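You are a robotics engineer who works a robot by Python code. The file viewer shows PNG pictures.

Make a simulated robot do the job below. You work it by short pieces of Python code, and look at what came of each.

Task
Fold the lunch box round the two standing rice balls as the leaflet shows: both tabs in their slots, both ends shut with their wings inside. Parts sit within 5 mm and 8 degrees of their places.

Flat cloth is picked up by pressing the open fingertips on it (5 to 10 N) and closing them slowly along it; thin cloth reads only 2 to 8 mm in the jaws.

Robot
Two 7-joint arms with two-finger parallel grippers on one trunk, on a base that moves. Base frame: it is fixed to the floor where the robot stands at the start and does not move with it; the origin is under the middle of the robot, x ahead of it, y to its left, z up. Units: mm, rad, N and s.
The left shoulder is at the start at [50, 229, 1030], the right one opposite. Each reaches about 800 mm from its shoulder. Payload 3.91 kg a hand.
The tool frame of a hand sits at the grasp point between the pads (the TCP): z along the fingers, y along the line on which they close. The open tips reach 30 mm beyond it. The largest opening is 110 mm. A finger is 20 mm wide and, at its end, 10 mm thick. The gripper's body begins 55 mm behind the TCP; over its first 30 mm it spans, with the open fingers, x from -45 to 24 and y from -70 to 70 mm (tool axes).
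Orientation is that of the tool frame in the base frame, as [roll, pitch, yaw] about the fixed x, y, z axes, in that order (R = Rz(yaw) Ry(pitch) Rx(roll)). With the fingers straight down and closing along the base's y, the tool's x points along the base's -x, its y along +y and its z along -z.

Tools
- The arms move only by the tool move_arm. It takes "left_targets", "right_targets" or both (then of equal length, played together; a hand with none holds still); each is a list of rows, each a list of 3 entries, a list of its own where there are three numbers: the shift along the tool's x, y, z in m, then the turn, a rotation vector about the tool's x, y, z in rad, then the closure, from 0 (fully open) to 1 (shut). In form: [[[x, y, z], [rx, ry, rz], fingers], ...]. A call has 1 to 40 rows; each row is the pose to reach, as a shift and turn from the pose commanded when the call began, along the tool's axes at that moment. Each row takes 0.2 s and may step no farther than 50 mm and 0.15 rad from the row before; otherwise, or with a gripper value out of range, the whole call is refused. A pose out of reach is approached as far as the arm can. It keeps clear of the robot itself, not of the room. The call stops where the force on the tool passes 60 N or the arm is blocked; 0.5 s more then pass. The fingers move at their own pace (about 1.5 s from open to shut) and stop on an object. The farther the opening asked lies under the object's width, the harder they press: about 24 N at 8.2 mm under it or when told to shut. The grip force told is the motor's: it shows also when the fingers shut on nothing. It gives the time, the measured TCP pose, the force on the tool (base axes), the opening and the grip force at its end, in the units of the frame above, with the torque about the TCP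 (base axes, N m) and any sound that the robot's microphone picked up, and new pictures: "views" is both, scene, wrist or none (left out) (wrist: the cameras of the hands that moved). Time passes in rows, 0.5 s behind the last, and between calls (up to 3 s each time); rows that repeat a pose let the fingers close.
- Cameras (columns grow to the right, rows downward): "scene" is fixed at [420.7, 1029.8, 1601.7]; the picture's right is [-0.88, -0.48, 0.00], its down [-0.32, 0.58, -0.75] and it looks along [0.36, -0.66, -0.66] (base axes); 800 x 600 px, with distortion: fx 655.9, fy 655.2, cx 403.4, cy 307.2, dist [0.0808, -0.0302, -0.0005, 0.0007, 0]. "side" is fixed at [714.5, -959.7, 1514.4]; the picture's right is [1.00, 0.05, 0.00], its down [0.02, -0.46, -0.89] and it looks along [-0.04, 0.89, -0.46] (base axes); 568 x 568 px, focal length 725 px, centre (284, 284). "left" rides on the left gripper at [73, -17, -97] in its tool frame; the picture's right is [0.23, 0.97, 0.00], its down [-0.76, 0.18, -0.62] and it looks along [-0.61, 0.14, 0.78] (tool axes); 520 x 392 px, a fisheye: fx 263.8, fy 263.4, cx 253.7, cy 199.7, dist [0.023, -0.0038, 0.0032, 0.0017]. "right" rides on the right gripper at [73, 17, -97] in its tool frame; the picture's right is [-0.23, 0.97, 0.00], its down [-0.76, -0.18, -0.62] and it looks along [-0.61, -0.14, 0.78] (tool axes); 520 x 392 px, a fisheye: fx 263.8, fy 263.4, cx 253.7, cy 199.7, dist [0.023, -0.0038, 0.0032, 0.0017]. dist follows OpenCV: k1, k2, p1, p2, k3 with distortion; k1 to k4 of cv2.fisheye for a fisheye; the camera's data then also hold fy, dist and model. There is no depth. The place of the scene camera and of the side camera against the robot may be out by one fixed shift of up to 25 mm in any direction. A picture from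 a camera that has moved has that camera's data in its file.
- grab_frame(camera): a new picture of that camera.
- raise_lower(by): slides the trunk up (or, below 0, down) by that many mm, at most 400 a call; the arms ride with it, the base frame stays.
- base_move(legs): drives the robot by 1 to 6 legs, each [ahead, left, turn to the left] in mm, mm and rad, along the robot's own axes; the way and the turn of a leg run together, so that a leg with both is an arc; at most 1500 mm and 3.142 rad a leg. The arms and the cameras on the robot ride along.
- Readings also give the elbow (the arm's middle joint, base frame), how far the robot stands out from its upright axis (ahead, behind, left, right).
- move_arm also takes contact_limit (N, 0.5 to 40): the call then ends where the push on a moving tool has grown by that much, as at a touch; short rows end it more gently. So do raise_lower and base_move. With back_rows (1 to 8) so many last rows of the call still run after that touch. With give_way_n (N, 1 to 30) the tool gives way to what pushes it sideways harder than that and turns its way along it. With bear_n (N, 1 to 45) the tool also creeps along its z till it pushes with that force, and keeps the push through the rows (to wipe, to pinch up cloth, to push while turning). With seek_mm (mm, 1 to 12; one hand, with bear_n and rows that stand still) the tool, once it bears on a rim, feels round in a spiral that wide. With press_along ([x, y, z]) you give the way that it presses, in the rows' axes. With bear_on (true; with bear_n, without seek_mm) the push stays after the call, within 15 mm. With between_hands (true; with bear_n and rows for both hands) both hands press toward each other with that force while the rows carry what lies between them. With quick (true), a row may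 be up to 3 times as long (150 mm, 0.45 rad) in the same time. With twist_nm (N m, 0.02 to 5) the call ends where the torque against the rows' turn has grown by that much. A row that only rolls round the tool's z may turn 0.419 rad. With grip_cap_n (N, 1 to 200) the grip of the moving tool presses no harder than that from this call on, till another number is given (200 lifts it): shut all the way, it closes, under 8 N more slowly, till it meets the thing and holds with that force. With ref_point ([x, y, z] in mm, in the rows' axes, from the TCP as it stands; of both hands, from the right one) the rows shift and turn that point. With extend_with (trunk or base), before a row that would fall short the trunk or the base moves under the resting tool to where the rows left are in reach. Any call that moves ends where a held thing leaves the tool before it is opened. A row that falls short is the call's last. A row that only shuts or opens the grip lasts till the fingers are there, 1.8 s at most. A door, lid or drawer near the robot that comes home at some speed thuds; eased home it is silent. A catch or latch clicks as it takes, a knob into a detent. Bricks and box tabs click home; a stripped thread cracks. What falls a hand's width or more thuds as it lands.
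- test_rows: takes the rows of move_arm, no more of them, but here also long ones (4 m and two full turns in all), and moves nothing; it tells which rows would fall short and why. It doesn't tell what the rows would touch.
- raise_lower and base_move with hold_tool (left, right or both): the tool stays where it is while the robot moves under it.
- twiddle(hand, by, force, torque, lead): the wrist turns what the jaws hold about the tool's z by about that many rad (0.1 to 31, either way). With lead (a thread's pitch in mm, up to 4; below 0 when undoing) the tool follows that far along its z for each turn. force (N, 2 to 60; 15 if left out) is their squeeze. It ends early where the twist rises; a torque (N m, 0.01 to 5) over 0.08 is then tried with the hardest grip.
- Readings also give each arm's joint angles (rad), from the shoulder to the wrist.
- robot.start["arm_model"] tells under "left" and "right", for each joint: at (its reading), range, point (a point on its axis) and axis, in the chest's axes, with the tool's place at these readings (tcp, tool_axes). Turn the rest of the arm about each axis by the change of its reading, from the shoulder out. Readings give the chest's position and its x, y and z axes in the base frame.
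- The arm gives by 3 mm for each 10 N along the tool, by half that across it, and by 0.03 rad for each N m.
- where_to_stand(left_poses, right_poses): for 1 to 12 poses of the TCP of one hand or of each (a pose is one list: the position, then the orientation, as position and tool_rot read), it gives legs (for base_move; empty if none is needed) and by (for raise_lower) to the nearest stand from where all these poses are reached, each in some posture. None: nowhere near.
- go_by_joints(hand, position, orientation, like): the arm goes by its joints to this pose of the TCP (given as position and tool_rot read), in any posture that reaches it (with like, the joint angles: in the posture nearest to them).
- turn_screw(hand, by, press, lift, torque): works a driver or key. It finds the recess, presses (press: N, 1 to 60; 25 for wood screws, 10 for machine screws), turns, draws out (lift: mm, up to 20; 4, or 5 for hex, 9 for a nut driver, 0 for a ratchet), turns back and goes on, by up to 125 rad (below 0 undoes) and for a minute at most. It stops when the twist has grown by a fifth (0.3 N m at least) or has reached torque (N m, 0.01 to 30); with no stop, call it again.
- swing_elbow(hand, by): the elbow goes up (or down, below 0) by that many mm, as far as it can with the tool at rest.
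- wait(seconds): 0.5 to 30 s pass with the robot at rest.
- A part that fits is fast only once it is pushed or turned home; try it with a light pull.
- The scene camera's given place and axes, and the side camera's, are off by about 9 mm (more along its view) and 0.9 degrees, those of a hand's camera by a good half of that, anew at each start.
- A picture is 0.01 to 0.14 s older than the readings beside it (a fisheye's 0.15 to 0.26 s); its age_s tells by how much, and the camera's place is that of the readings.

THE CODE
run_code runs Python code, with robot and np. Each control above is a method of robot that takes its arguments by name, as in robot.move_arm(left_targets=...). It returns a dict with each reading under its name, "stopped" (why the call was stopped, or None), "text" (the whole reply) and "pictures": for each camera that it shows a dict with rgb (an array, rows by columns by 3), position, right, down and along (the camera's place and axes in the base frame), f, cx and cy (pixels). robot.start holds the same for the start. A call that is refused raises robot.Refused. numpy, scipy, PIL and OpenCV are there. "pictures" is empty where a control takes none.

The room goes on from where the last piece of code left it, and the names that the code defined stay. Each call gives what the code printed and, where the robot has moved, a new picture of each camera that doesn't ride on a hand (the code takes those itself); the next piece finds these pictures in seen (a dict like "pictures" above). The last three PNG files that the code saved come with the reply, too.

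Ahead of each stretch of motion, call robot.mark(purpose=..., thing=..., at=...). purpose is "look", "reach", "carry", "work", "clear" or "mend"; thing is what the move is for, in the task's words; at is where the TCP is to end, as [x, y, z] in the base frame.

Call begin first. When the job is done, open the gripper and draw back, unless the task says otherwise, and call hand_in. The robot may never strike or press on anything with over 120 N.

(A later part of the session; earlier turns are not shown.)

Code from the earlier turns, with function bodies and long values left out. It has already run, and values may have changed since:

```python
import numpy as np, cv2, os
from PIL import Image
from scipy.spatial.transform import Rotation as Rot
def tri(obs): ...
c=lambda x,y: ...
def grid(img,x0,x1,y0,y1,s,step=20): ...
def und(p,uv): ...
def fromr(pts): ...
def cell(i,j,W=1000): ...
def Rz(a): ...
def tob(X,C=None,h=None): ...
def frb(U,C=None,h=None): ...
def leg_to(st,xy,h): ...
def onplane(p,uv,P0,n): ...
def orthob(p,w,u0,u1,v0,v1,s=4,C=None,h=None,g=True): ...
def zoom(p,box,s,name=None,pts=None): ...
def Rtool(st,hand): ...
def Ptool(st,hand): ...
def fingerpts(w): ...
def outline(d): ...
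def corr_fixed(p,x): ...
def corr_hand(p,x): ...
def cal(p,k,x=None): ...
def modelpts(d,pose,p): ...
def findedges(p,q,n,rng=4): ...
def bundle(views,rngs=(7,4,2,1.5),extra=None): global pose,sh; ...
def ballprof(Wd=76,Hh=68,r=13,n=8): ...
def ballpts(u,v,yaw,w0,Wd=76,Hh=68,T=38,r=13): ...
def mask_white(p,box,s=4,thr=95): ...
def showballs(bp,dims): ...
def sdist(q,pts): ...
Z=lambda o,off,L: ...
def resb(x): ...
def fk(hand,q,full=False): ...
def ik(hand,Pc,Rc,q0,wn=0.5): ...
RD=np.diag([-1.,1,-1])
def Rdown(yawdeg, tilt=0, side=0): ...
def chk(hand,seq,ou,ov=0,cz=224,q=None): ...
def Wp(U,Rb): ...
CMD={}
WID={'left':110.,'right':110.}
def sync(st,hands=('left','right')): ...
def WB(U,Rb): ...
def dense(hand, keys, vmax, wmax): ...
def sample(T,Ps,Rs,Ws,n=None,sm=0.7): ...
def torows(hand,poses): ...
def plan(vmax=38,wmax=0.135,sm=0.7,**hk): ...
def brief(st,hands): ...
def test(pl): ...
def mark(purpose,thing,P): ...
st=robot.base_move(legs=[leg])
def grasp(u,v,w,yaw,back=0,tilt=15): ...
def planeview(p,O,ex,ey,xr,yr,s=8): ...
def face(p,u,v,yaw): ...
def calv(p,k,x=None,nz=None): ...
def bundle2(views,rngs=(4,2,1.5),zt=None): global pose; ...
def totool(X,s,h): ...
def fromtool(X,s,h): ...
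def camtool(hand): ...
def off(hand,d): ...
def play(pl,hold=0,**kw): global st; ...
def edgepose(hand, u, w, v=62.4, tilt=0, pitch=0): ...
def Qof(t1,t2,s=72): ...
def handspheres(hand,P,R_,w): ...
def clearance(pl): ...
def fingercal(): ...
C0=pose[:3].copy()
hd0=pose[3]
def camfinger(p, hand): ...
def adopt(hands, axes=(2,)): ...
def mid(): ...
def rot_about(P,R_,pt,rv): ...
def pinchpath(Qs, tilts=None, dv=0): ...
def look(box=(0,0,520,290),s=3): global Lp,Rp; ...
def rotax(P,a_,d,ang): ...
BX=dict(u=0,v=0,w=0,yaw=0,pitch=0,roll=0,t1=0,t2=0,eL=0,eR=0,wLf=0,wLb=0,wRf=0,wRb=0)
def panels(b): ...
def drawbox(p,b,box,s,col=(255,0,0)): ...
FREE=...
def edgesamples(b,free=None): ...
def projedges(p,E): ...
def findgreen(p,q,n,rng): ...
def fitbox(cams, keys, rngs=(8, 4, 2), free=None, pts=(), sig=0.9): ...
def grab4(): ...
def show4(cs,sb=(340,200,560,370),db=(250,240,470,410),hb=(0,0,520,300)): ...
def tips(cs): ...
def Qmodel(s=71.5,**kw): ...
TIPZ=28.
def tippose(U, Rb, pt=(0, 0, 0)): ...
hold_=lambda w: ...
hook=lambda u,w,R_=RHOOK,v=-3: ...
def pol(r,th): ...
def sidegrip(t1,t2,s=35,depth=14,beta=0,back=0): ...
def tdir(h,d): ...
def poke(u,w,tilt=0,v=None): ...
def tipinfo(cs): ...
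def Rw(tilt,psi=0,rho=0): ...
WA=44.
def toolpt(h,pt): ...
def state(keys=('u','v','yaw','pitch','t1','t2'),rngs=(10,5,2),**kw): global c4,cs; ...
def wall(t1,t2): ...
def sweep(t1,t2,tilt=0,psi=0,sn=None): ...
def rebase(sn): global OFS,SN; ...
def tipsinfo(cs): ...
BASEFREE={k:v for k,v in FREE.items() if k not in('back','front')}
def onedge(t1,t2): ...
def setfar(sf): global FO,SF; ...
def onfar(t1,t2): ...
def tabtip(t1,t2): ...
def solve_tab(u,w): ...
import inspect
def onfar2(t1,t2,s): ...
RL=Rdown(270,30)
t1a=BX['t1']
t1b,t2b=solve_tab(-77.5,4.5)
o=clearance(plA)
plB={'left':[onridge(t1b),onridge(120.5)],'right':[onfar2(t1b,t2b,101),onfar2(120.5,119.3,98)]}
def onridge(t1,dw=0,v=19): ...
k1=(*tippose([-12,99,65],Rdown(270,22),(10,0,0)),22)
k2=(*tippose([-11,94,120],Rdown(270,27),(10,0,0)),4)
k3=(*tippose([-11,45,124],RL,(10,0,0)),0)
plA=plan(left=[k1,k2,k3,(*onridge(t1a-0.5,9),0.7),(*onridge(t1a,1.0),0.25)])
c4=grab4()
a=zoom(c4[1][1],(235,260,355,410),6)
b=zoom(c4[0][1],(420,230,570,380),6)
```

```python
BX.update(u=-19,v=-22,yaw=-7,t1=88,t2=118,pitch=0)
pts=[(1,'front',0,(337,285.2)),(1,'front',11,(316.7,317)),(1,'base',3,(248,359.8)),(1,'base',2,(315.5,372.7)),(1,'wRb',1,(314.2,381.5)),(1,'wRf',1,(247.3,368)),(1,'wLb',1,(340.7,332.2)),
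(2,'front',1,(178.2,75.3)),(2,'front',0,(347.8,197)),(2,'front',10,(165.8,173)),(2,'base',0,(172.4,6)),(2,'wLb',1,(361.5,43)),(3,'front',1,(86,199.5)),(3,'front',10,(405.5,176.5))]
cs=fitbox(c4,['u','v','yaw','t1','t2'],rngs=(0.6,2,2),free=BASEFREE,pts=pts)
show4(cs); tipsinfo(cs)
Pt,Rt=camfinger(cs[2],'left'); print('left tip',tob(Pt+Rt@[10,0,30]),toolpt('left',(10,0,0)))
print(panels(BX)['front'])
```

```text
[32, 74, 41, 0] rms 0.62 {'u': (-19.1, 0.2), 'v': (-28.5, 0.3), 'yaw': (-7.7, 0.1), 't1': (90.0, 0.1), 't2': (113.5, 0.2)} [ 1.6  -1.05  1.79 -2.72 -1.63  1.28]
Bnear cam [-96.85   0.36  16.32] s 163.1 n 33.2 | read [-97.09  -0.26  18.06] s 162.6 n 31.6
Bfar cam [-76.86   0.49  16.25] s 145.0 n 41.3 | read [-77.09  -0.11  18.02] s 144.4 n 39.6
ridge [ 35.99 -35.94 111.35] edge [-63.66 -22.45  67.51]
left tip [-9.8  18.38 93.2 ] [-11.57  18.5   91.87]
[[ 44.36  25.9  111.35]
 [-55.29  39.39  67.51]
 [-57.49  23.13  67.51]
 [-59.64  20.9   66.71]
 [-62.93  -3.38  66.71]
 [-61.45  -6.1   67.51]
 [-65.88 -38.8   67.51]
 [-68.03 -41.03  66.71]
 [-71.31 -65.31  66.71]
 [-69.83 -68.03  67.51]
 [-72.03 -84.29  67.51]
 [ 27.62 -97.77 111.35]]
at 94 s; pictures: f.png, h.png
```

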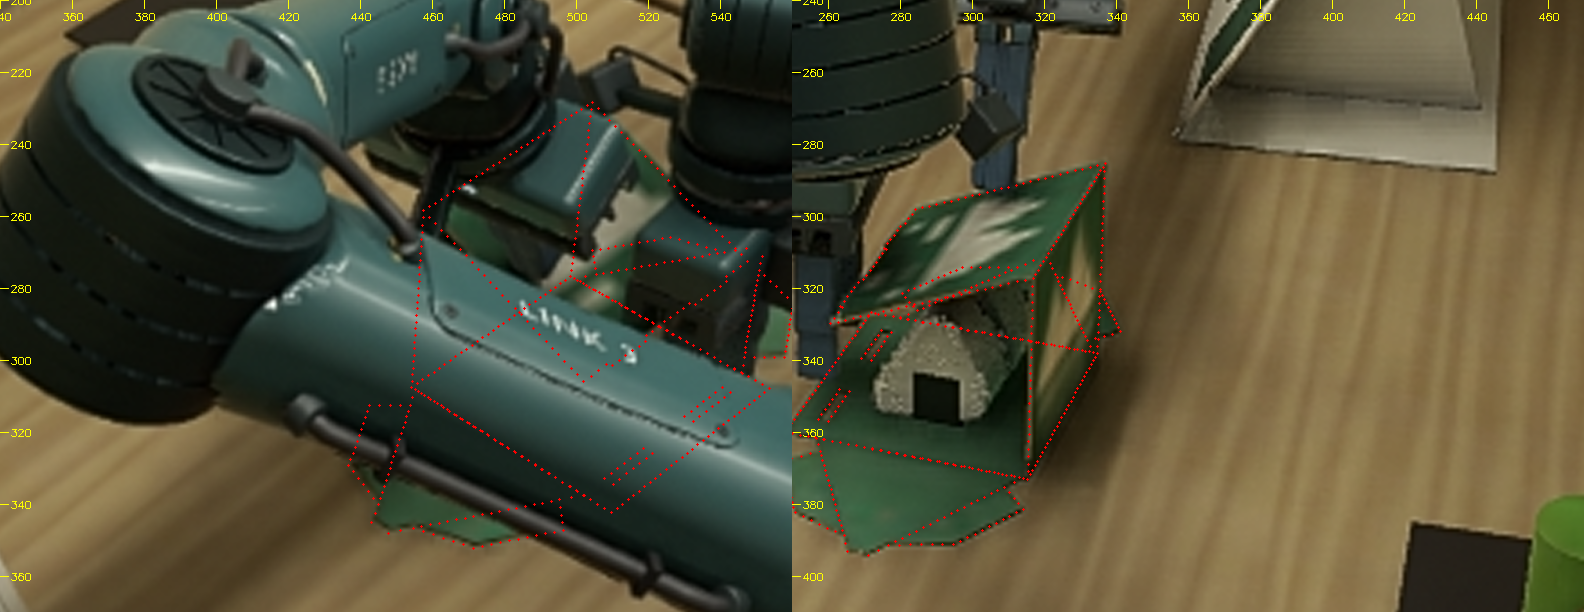

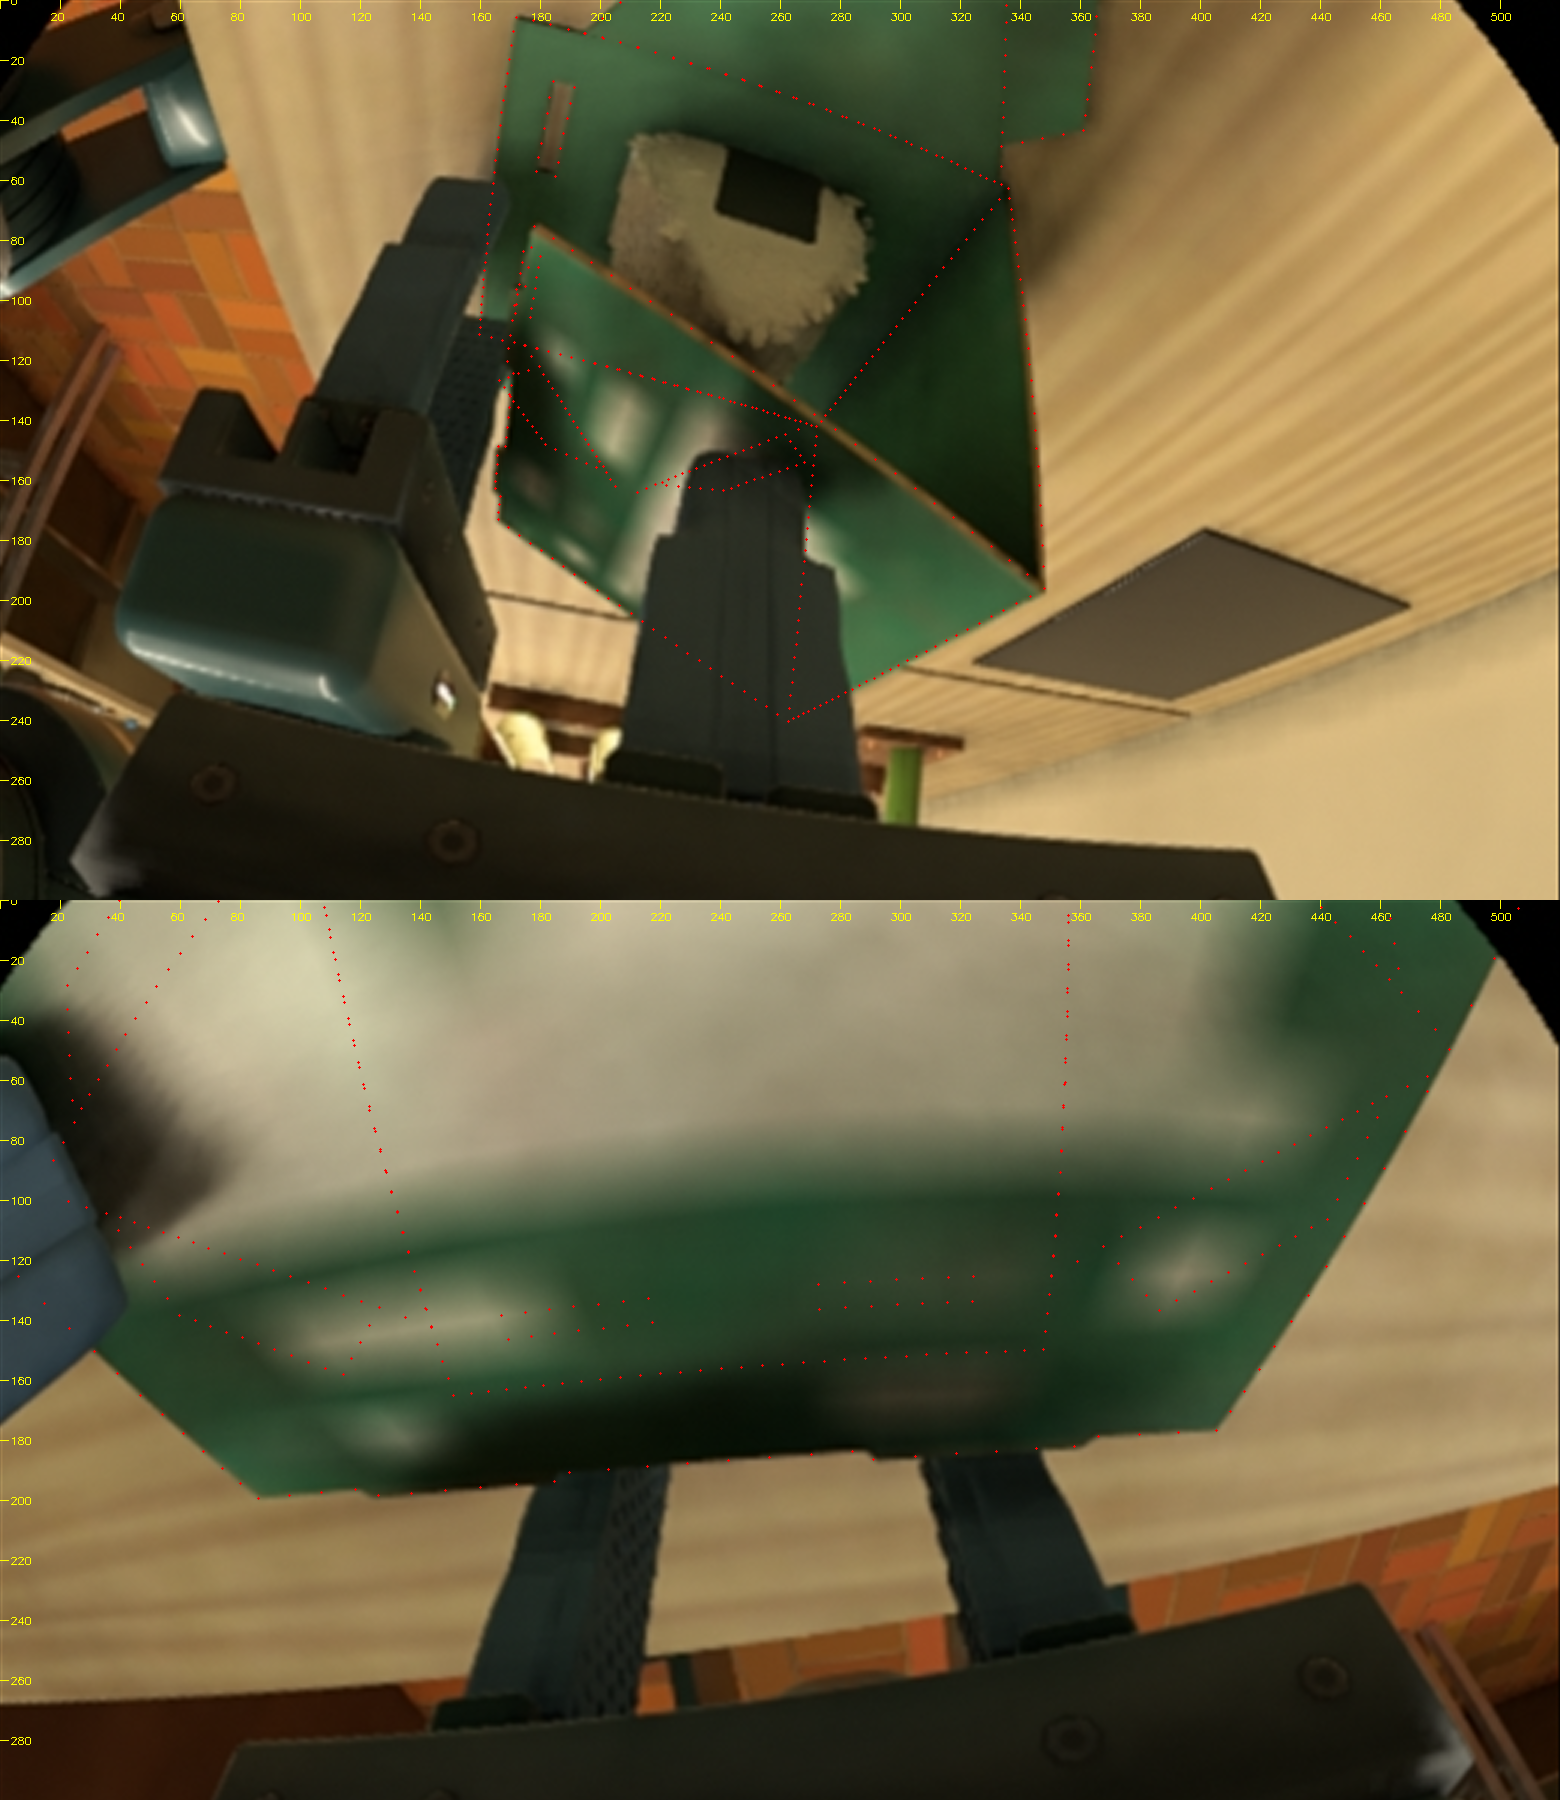

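```python
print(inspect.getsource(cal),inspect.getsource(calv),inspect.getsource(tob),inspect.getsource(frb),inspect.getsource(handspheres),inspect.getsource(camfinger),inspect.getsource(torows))
def rebase():
    global C0,hd0
    C0=frb(np.array([BX['u'],BX['v'],0.])); hd0=hd0+np.radians(BX['yaw']); BX.update(u=0.,v=0.,yaw=0.); print('C0',C0,'hd',np.degrees(hd0))
Cold,hdold=C0.copy(),hd0
rebase()
print({h:(tob(CMD[h][0]),Rot.from_matrix((Rz(hd0)@RD).T@CMD[h][1]).as_euler('ZYX',degrees=True)) for h in CMD})
```

```text
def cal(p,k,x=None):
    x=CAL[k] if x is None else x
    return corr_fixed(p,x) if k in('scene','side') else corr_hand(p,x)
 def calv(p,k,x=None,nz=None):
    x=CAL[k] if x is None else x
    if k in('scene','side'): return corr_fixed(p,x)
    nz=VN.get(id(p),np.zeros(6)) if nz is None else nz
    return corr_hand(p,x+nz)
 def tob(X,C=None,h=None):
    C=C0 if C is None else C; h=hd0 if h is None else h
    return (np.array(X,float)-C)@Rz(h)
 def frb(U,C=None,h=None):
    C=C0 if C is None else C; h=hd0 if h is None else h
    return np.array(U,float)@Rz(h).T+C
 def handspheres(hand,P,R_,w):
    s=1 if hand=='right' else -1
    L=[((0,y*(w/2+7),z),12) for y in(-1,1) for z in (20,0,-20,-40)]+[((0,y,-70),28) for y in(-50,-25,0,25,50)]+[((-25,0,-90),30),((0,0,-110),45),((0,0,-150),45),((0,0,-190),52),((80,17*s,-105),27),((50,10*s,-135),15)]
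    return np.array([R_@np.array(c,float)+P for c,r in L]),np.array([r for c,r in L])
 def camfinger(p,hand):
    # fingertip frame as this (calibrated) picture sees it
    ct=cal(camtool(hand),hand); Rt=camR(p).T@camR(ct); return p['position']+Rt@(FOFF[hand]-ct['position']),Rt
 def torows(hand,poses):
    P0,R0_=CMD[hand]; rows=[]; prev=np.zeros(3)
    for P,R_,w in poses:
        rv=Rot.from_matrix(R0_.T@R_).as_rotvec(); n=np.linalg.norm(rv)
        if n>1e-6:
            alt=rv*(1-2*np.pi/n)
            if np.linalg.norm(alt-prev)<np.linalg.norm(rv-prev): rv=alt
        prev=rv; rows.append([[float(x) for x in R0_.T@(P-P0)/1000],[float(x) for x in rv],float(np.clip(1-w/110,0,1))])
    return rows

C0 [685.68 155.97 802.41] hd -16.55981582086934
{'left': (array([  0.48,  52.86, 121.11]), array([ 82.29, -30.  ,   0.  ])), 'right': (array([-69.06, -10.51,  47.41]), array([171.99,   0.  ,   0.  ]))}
at 94 s; pictures: none, as the robot has not moved
```

```python
TR=20; VR=-18; RS=Rdown(-270,TR); DS=np.zeros(3)
def strad_pt(t1,t2,W):
    A_,d,n=wall(t1,t2); a=np.radians(t1); db=np.array([-np.cos(a),0,-np.sin(a)]); nb=np.array([np.sin(a),0,-np.cos(a)])
    Pb=A_+0.75*nb; Pf=A_-0.75*n
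    sb,sf=np.linalg.solve([[db[0],-d[0]],[db[2],-d[2]]],[W-(Pb-Pf)[0],-(Pb-Pf)[2]])
    return (Pb+sb*db+Pf+sf*d)/2,sb,sf
def strad(t1,t2,W=40,du=0,dw=0,dW=0):
    M=strad_pt(t1,t2,W)[0]; return (*tippose(np.array([M[0]+du,VR,M[2]+dw])+DS,RS,(10,0,0)),W+dW)
def handpts(h,P,R_,w):
    # outline points of fingers, rail and camera
    L=[(x,s*(w/2+y),z) for s in(-1,1) for x in(-10,0,10) for z,ys in((28,(0,10)),(18,(0,10)),(5,(0,12)),(-10,(0,14)),(-30,(0,20)),(-52,(0,24))) for y in ys]
    L+=[(x,y,z) for x in(-24,24) for y in(-70,-35,0,35,70) for z in(-55,-85)]+[(-45,y,-75) for y in(-35,0,35)]
    cy=17 if h=='right' else -17; L+=[(80+a,cy+b,-105+c) for a in(-20,20) for b in(-18,18) for c in(-20,20)]
    return tob(np.array(L,float)@R_.T+P)
def cardpts(b,keys=None):
    out=[]
    for k,P in panels(b).items():
        if k.startswith('slot') or (keys and k not in keys): continue
        c=P.mean(0)
        for i in range(len(P)):
            A_,B_=P[i],P[(i+1)%len(P)]
            for f in np.linspace(0.05,1,22):
                n=max(2,int(np.linalg.norm(B_-A_)*f/2.5)); out.append(c+f*(A_-c+(B_-A_)*np.linspace(0,1,n)[:,None]))
    return np.vstack(out)
from scipy.spatial import cKDTree
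def cardgap(pl,b=None,keys=None):
    T=cKDTree(cardpts(b or BX,keys))
    for h,v in pl.items():
        g=[]; prev=(*CMD[h],WID[h])
        for x in v:
            a,b_=handpts(h,*prev),handpts(h,*x); g.append(min(T.query(a+(b_-a)*f)[0].min() for f in(.25,.5,.75,1))); prev=x
        print(h,'card gap',np.round(g))
print(strad_pt(90,113.5,40),strad_pt(119.9,119.8,40))
k1=(*tippose([-76,-30,60],Rdown(-174,0)),44)
k2=(*tippose([-62,-52,112],Rdown(-200,3)),46)
k3=(*tippose([0,-45,140],Rdown(-255,15)),52)
k4=strad(90,113.5,du=3,dw=30,dW=12)
plA=plan(right=[k1,k2,k3,(*k4,0.8),(*strad(90,113.5,du=3,dw=5,dW=8),0.5),(*strad(92,114.5),0.2)])
test(plA); o=clearance(plA); print(o[:,0].round()); cardgap(plA)
plB={'right':[strad(105,119),strad(119.9,119.8)]}; test(plB); clearance(plB);
```

```text
(array([36.45,  0.  , 95.1 ]), np.float64(16.24855488917315), np.float64(42.47370405305467)) (array([ 0.41,  0.  , 63.62]), np.float64(38.5047496691421), np.float64(38.666138824022084))
20 rows: every row is in reach
hand-hand 13.0 2 leaflet 187.0 0 table 98.0 q {'left': array([ 2.22,  0.63, -2.08,  2.18, -1.02,  0.71,  2.83]), 'right': array([ 2.21,  0.59, -2.04,  2.1 , -1.08,  0.91,  2.99])}
[20. 14. 13. 17. 25. 31. 32. 35. 42. 50. 58. 63. 67. 67. 54. 39. 32. 31. 31. 31.]
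right card gap [10. 12. 16. 17. 22. 31. 37. 37. 36. 35. 34. 33. 31. 25. 18. 10.  7.  2.  0.  0.]
2 rows: every row is in reach
hand-hand 32.0 0 leaflet 187.0 0 table 131.0 q {'left': array([ 2.22,  0.63, -2.08,  2.18, -1.02,  0.71,  2.83]), 'right': array([ 2.41,  0.44, -2.3 ,  2.23, -0.99,  0.61,  2.99])}
at 94 s; pictures: scene, side
```

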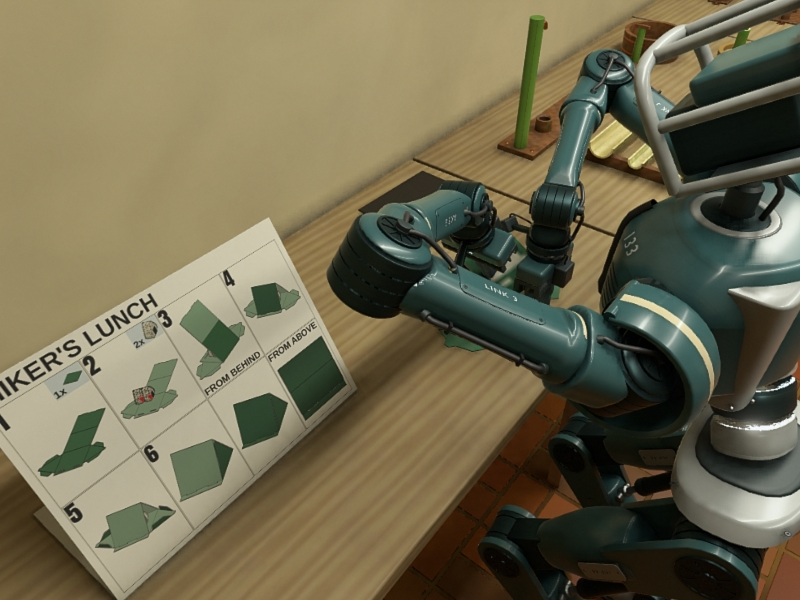

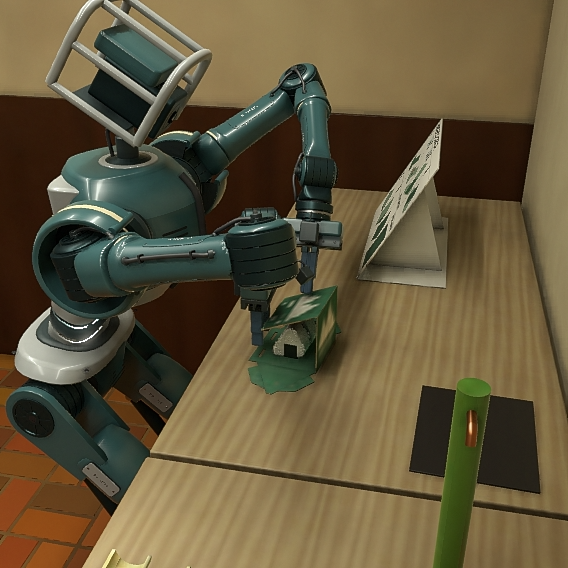

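```python
YS=-260.5; RS=Rdown(YS,TR); CW=np.cos(np.radians(YS+270))
def strad(t1,t2,W=40,du=0,dw=0,dW=0):
    M=strad_pt(t1,t2,W*CW)[0]; return (*tippose(np.array([M[0]+du,VR,M[2]+dw])+DS,RS,(10,0,0)),W+dW)
k1=(*tippose([-76,-34,56],Rdown(-174,0)),44)
k2=(*tippose([-62,-54,108],Rdown(-198,3)),46)
k3=(*tippose([0,-45,138],Rdown(-248,15)),52)
k4=strad(90,113.5,du=5,dw=30,dW=12)
plA=plan(right=[k1,k2,k3,(*k4,0.8),(*strad(90,113.5,du=5,dw=6,dW=8),0.5),(*strad(91,114.3),0.2)])
test(plA); o=clearance(plA); print(o[:,0].round()); cardgap(plA)
plB={'right':[strad(105,119),strad(119.9,119.8)]}; test(plB); clearance(plB);
print(robot.start['arm_model']['right'])
```

```text
18 rows: every row is in reach
hand-hand 17.0 1 leaflet 187.0 0 table 97.0 q {'left': array([ 2.22,  0.63, -2.08,  2.18, -1.02,  0.71,  2.83]), 'right': array([ 2.01,  0.64, -1.82,  2.05, -1.15,  1.09,  2.85])}
[21. 17. 17. 21. 31. 33. 34. 39. 47. 56. 61. 63. 61. 46. 38. 36. 35. 35.]
right card gap [11. 12. 16. 15. 22. 31. 34. 33. 32. 31. 30. 26. 18. 11.  6.  1.  0.  0.]
2 rows: every row is in reach
hand-hand 36.0 0 leaflet 187.0 0 table 132.0 q {'left': array([ 2.22,  0.63, -2.08,  2.18, -1.02,  0.71,  2.83]), 'right': array([ 1.98,  0.64, -1.85,  2.19, -1.27,  1.02,  2.99])}
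{'at': [2.05495, 0.69988, -1.33867, 1.7476, -1.06622, 2.00992, -1.93382], 'range': [[-1.15192, 2.96706], [-0.40143, 2.56563], [-2.56563, 2.56563], [0.03491, 2.51327], [-2.86234, 2.86234], [-2.00713, 2.00713], [-3.00197, 3.00197]], 'point': [[50.0, -164.6, 0.0], [50.0, -229.0, 0.0], [113.0, -288.9, 33.1], [268.8, -413.8, 120.3], [314.6, -342.6, 169.8], [380.2, -170.0, 256.5], [380.2, -170.0, 201.5]], 'axis': [[0.0, -1.0, 0.0], [0.4655, 0.0, -0.8851], [0.677, -0.6441, 0.356], [-0.5841, -0.176, 0.7924], [0.3216, 0.8461, 0.425], [-0.9347, 0.3553, 0.0], [-0.0001, -0.0002, -1.0]], 'slides': [False, False, False, False, False, False, False], 'tcp': [380.2, -170.0, 66.5], 'tool_axes': [[-1.0, 0.0002, 0.0001], [0.0002, 1.0, -0.0002], [-0.0001, -0.0002, -1.0]]}
at 94 s; pictures: scene, side
```

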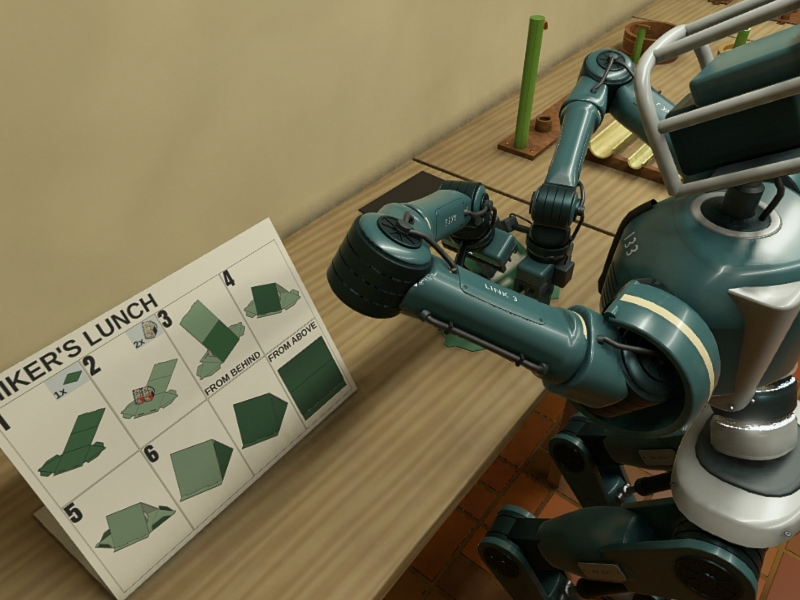

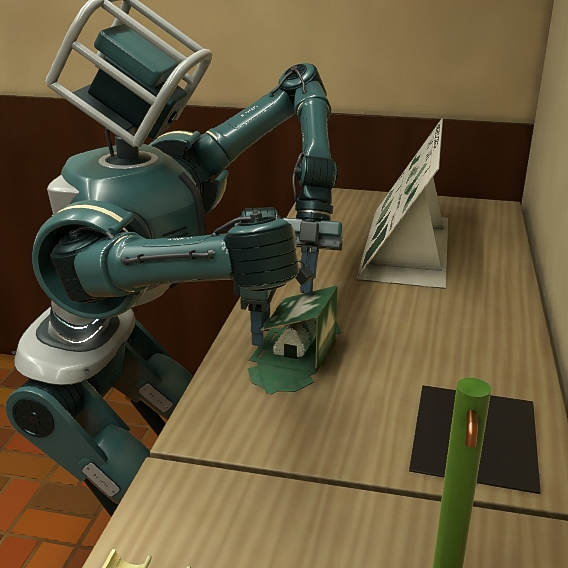

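```python
YS=-259; RS=Rdown(YS,TR); CW=np.cos(np.radians(YS+270))
k4=strad(90,113.5,du=5,dw=30,dW=12)
plA=plan(right=[k1,k2,k3,(*k4,0.8),(*strad(90,113.5,du=5.5,dw=6,dW=8),0.5),(*strad(90,113.8),0.2)])
mark('mend','lunch box walls',plA['right'][-1][0])
play(plA,hold=1)
c4=grab4(); BX.update(t1=92); show4([p for k,p in c4])
```

```text
t=98.0 stopped=None
 right: box [ 37.84 -13.86 123.79] err [ 0.99  4.32 -1.13] rot [ 0.02  0.29 -0.04] F [-0.18  1.3   1.8 ] w 41.0 g 0.0 q [ 1.98  0.64 -1.8   2.04 -1.16  1.11  2.83]
 # right joints allow a turn about the tool's z of: [0.873, -5.934]
at 98 s; pictures: scene, side, f.png, h.png
```

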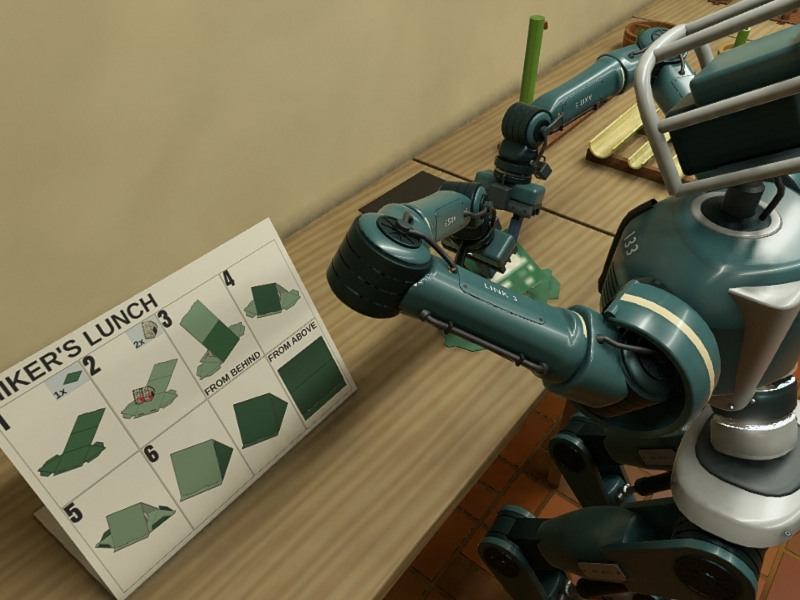

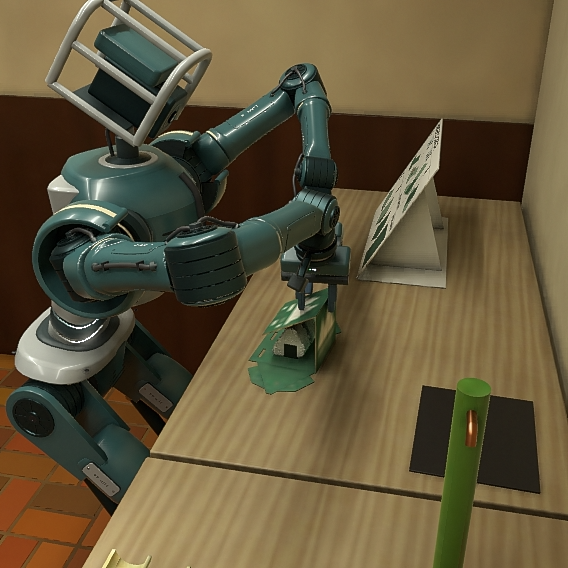

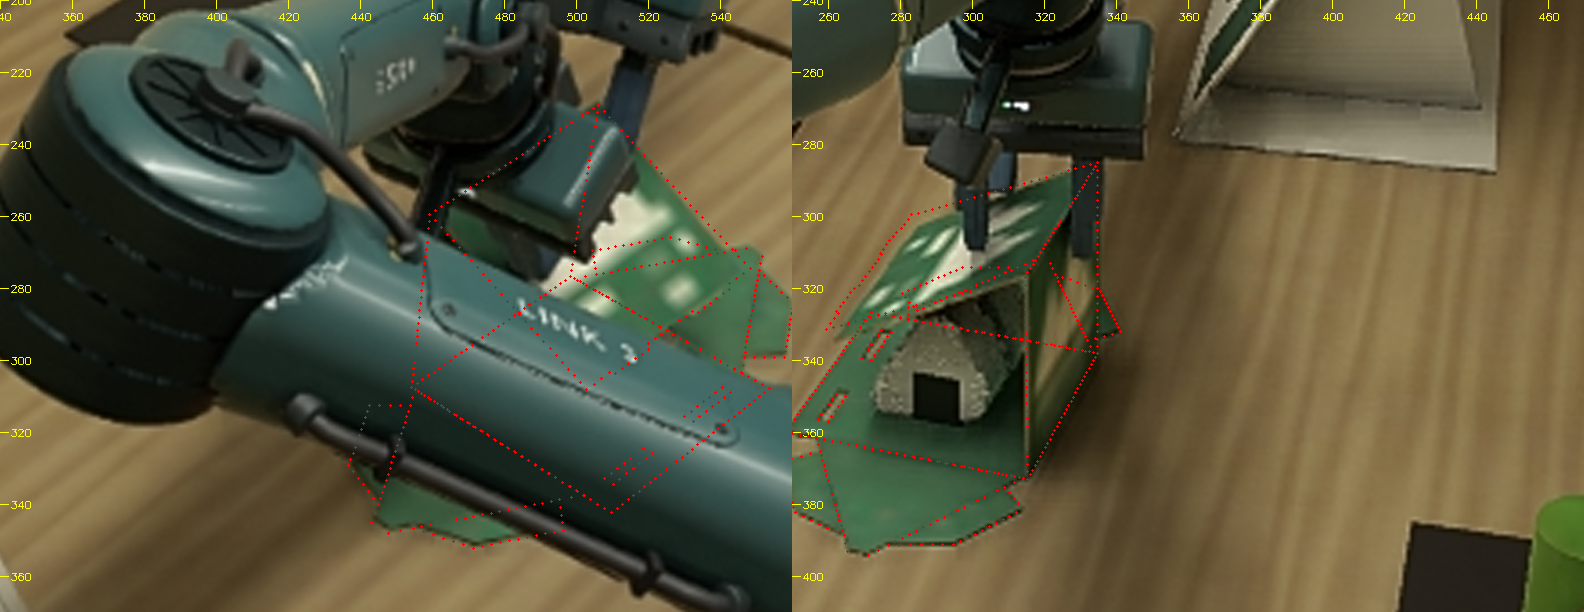

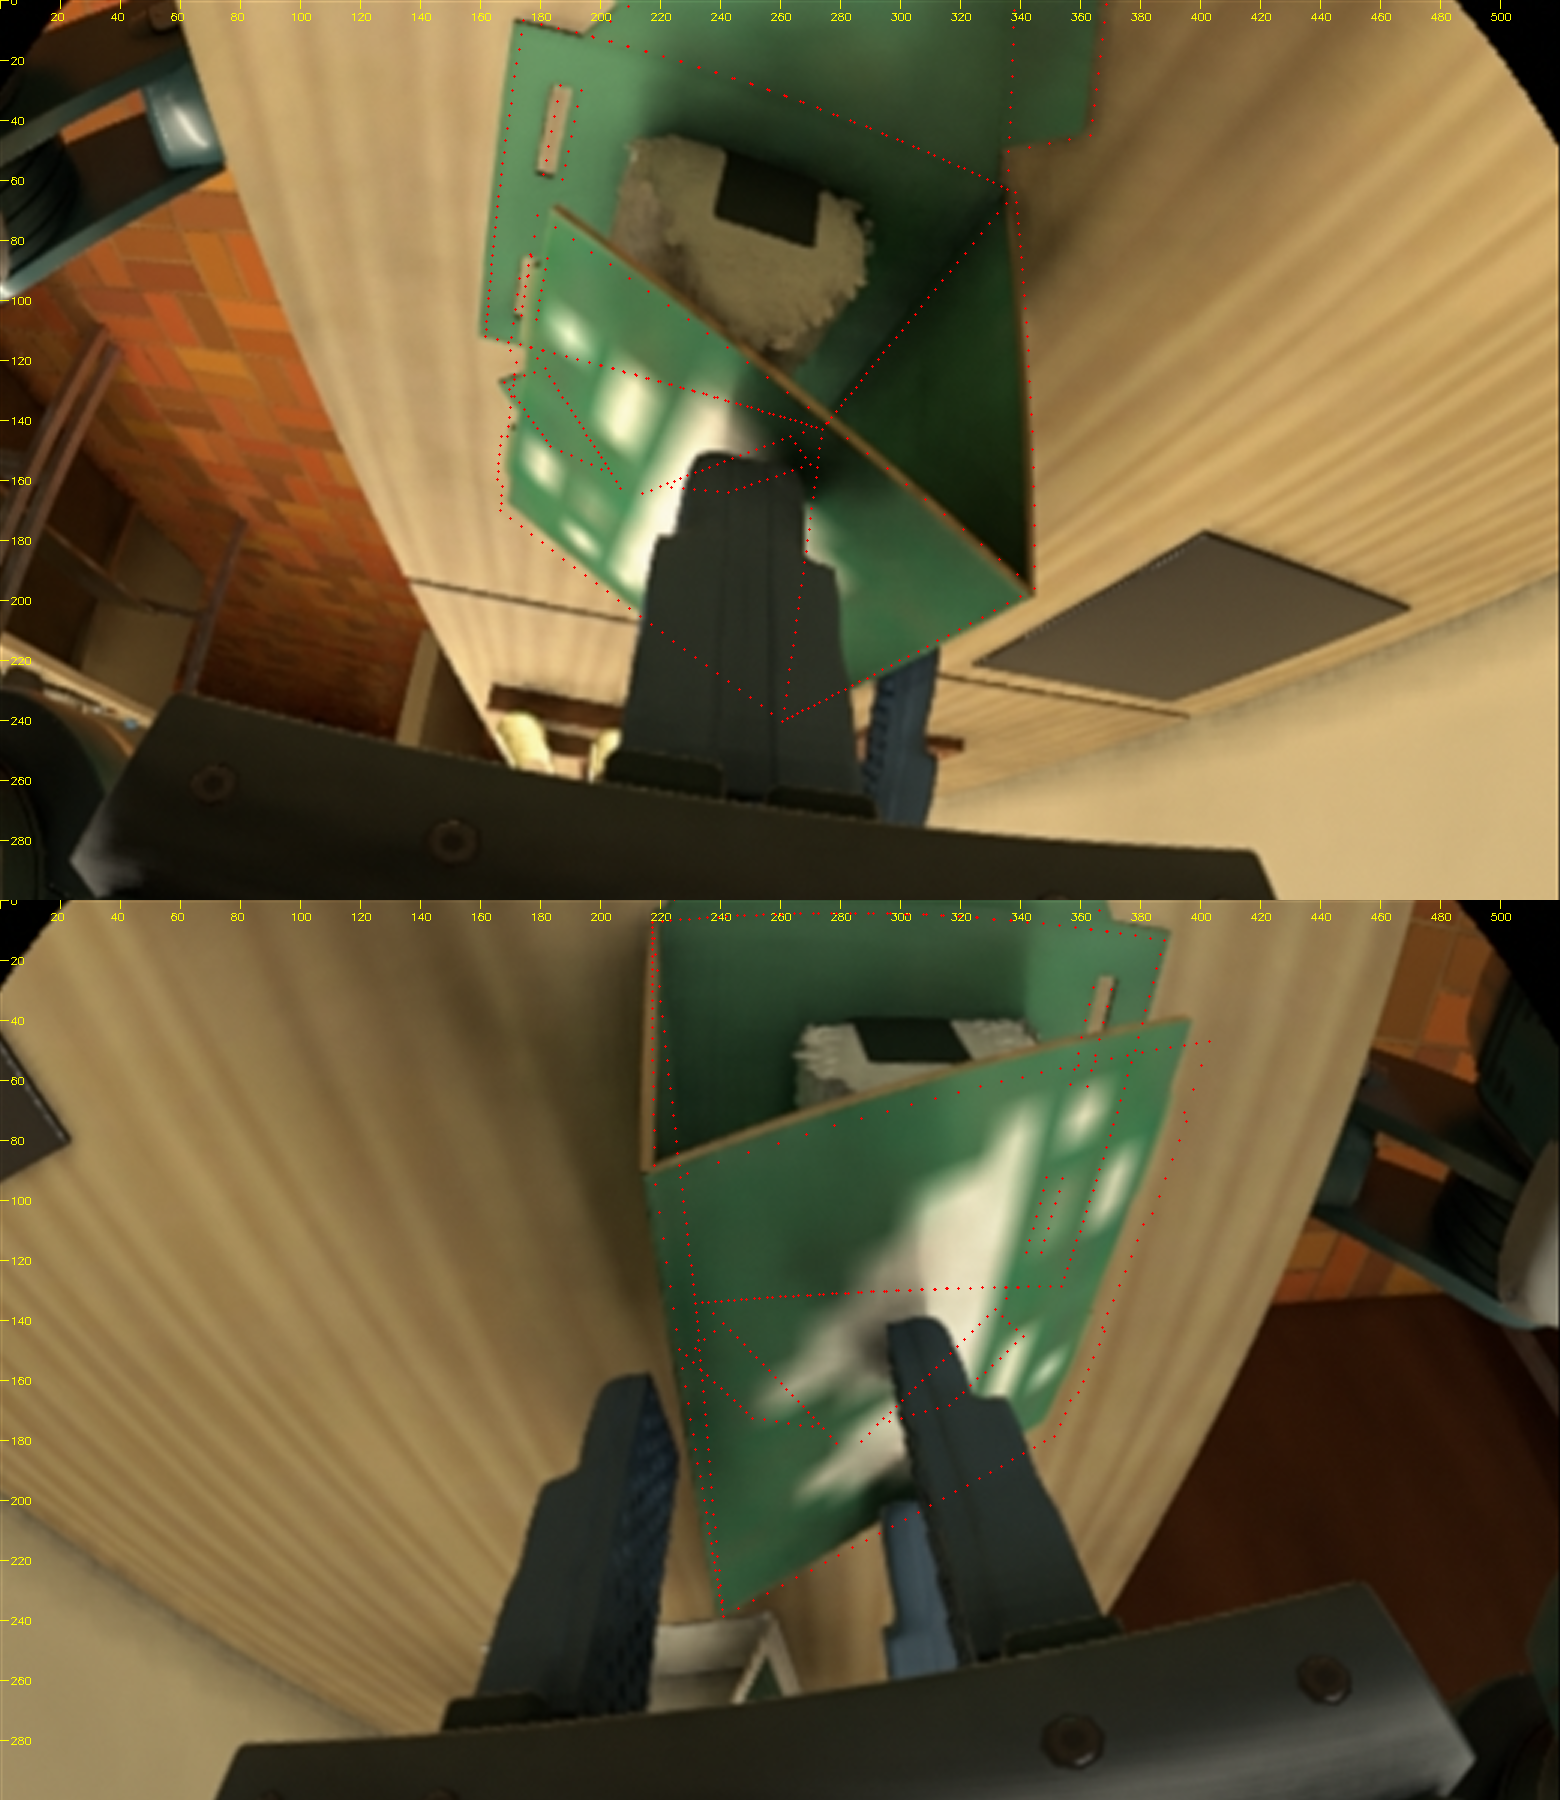

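```python
pts=[(2,'front',1,(184.5,68.5)),(2,'front',0,(344.3,198.5)),(2,'front',10,(168.5,167)),(2,'base',0,(171.8,6.7)),(3,'front',10,(396.3,39.3)),(3,'front',11,(215.5,89.8)),(3,'front',0,(241.5,238)),(3,'base',3,(390,10))]
cs=fitbox(c4,['u','v','yaw','t1','t2'],rngs=(2,2),free=BASEFREE,pts=pts)
show4(cs)
def stradinfo(cs):
    Pt,Rt=camfinger(cs[3],'right'); A_,d,n=wall(BX['t1'],BX['t2']); a=np.radians(BX['t1']); db=np.array([-np.cos(a),0,-np.sin(a)]); nb=np.array([np.sin(a),0,-np.cos(a)])
    W=st['right_width']
    for x in(10,-10):
      for y in(-W/2,W/2):
        T=[tob(Pt+Rt@[x,y,30]),tob(fromtool([x,y,TIPZ],st,'right')),toolpt('right',(x,y*WID['right']/W,0))]
        back=T[0][0]>tob(Pt)[0]
        print('back ' if back else 'front',x,T[0],'s',round(float((T[0]-A_)@(db if back else d)),1),'gap cam/read/cmd',[round(float((t-A_)@(nb if back else -n)-0.75),1) for t in T])
    print('ridge',A_,'tab',tabtip(BX['t1'],BX['t2']))
stradinfo(cs)
```

```text
[48, 79, 63, 11] rms 0.49 {'u': (0.2, 0.2), 'v': (-0.5, 0.3), 'yaw': (0.0, 0.1), 't1': (91.1, 0.1), 't2': (117.0, 0.1)} [ 1.58 -0.23  1.19 -1.15  0.86  1.74]
back  10 [60.09 -9.17 94.37] s 17.1 gap cam/read/cmd [5.3, 3.1, 1.6]
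front 10 [ 19.81 -16.81  94.47] s 37.9 gap cam/read/cmd [0.4, 1.0, 2.2]
back  -10 [ 56.6    9.32 101.14] s 10.2 gap cam/read/cmd [1.9, -0.3, -1.8]
front -10 [ 16.32   1.68 101.24] s 37.8 gap cam/read/cmd [8.0, 8.6, 10.0]
ridge [ 53.75  -0.5  111.33] tab [-44.78  58.71]
at 98 s; pictures: f.png, h.png
```

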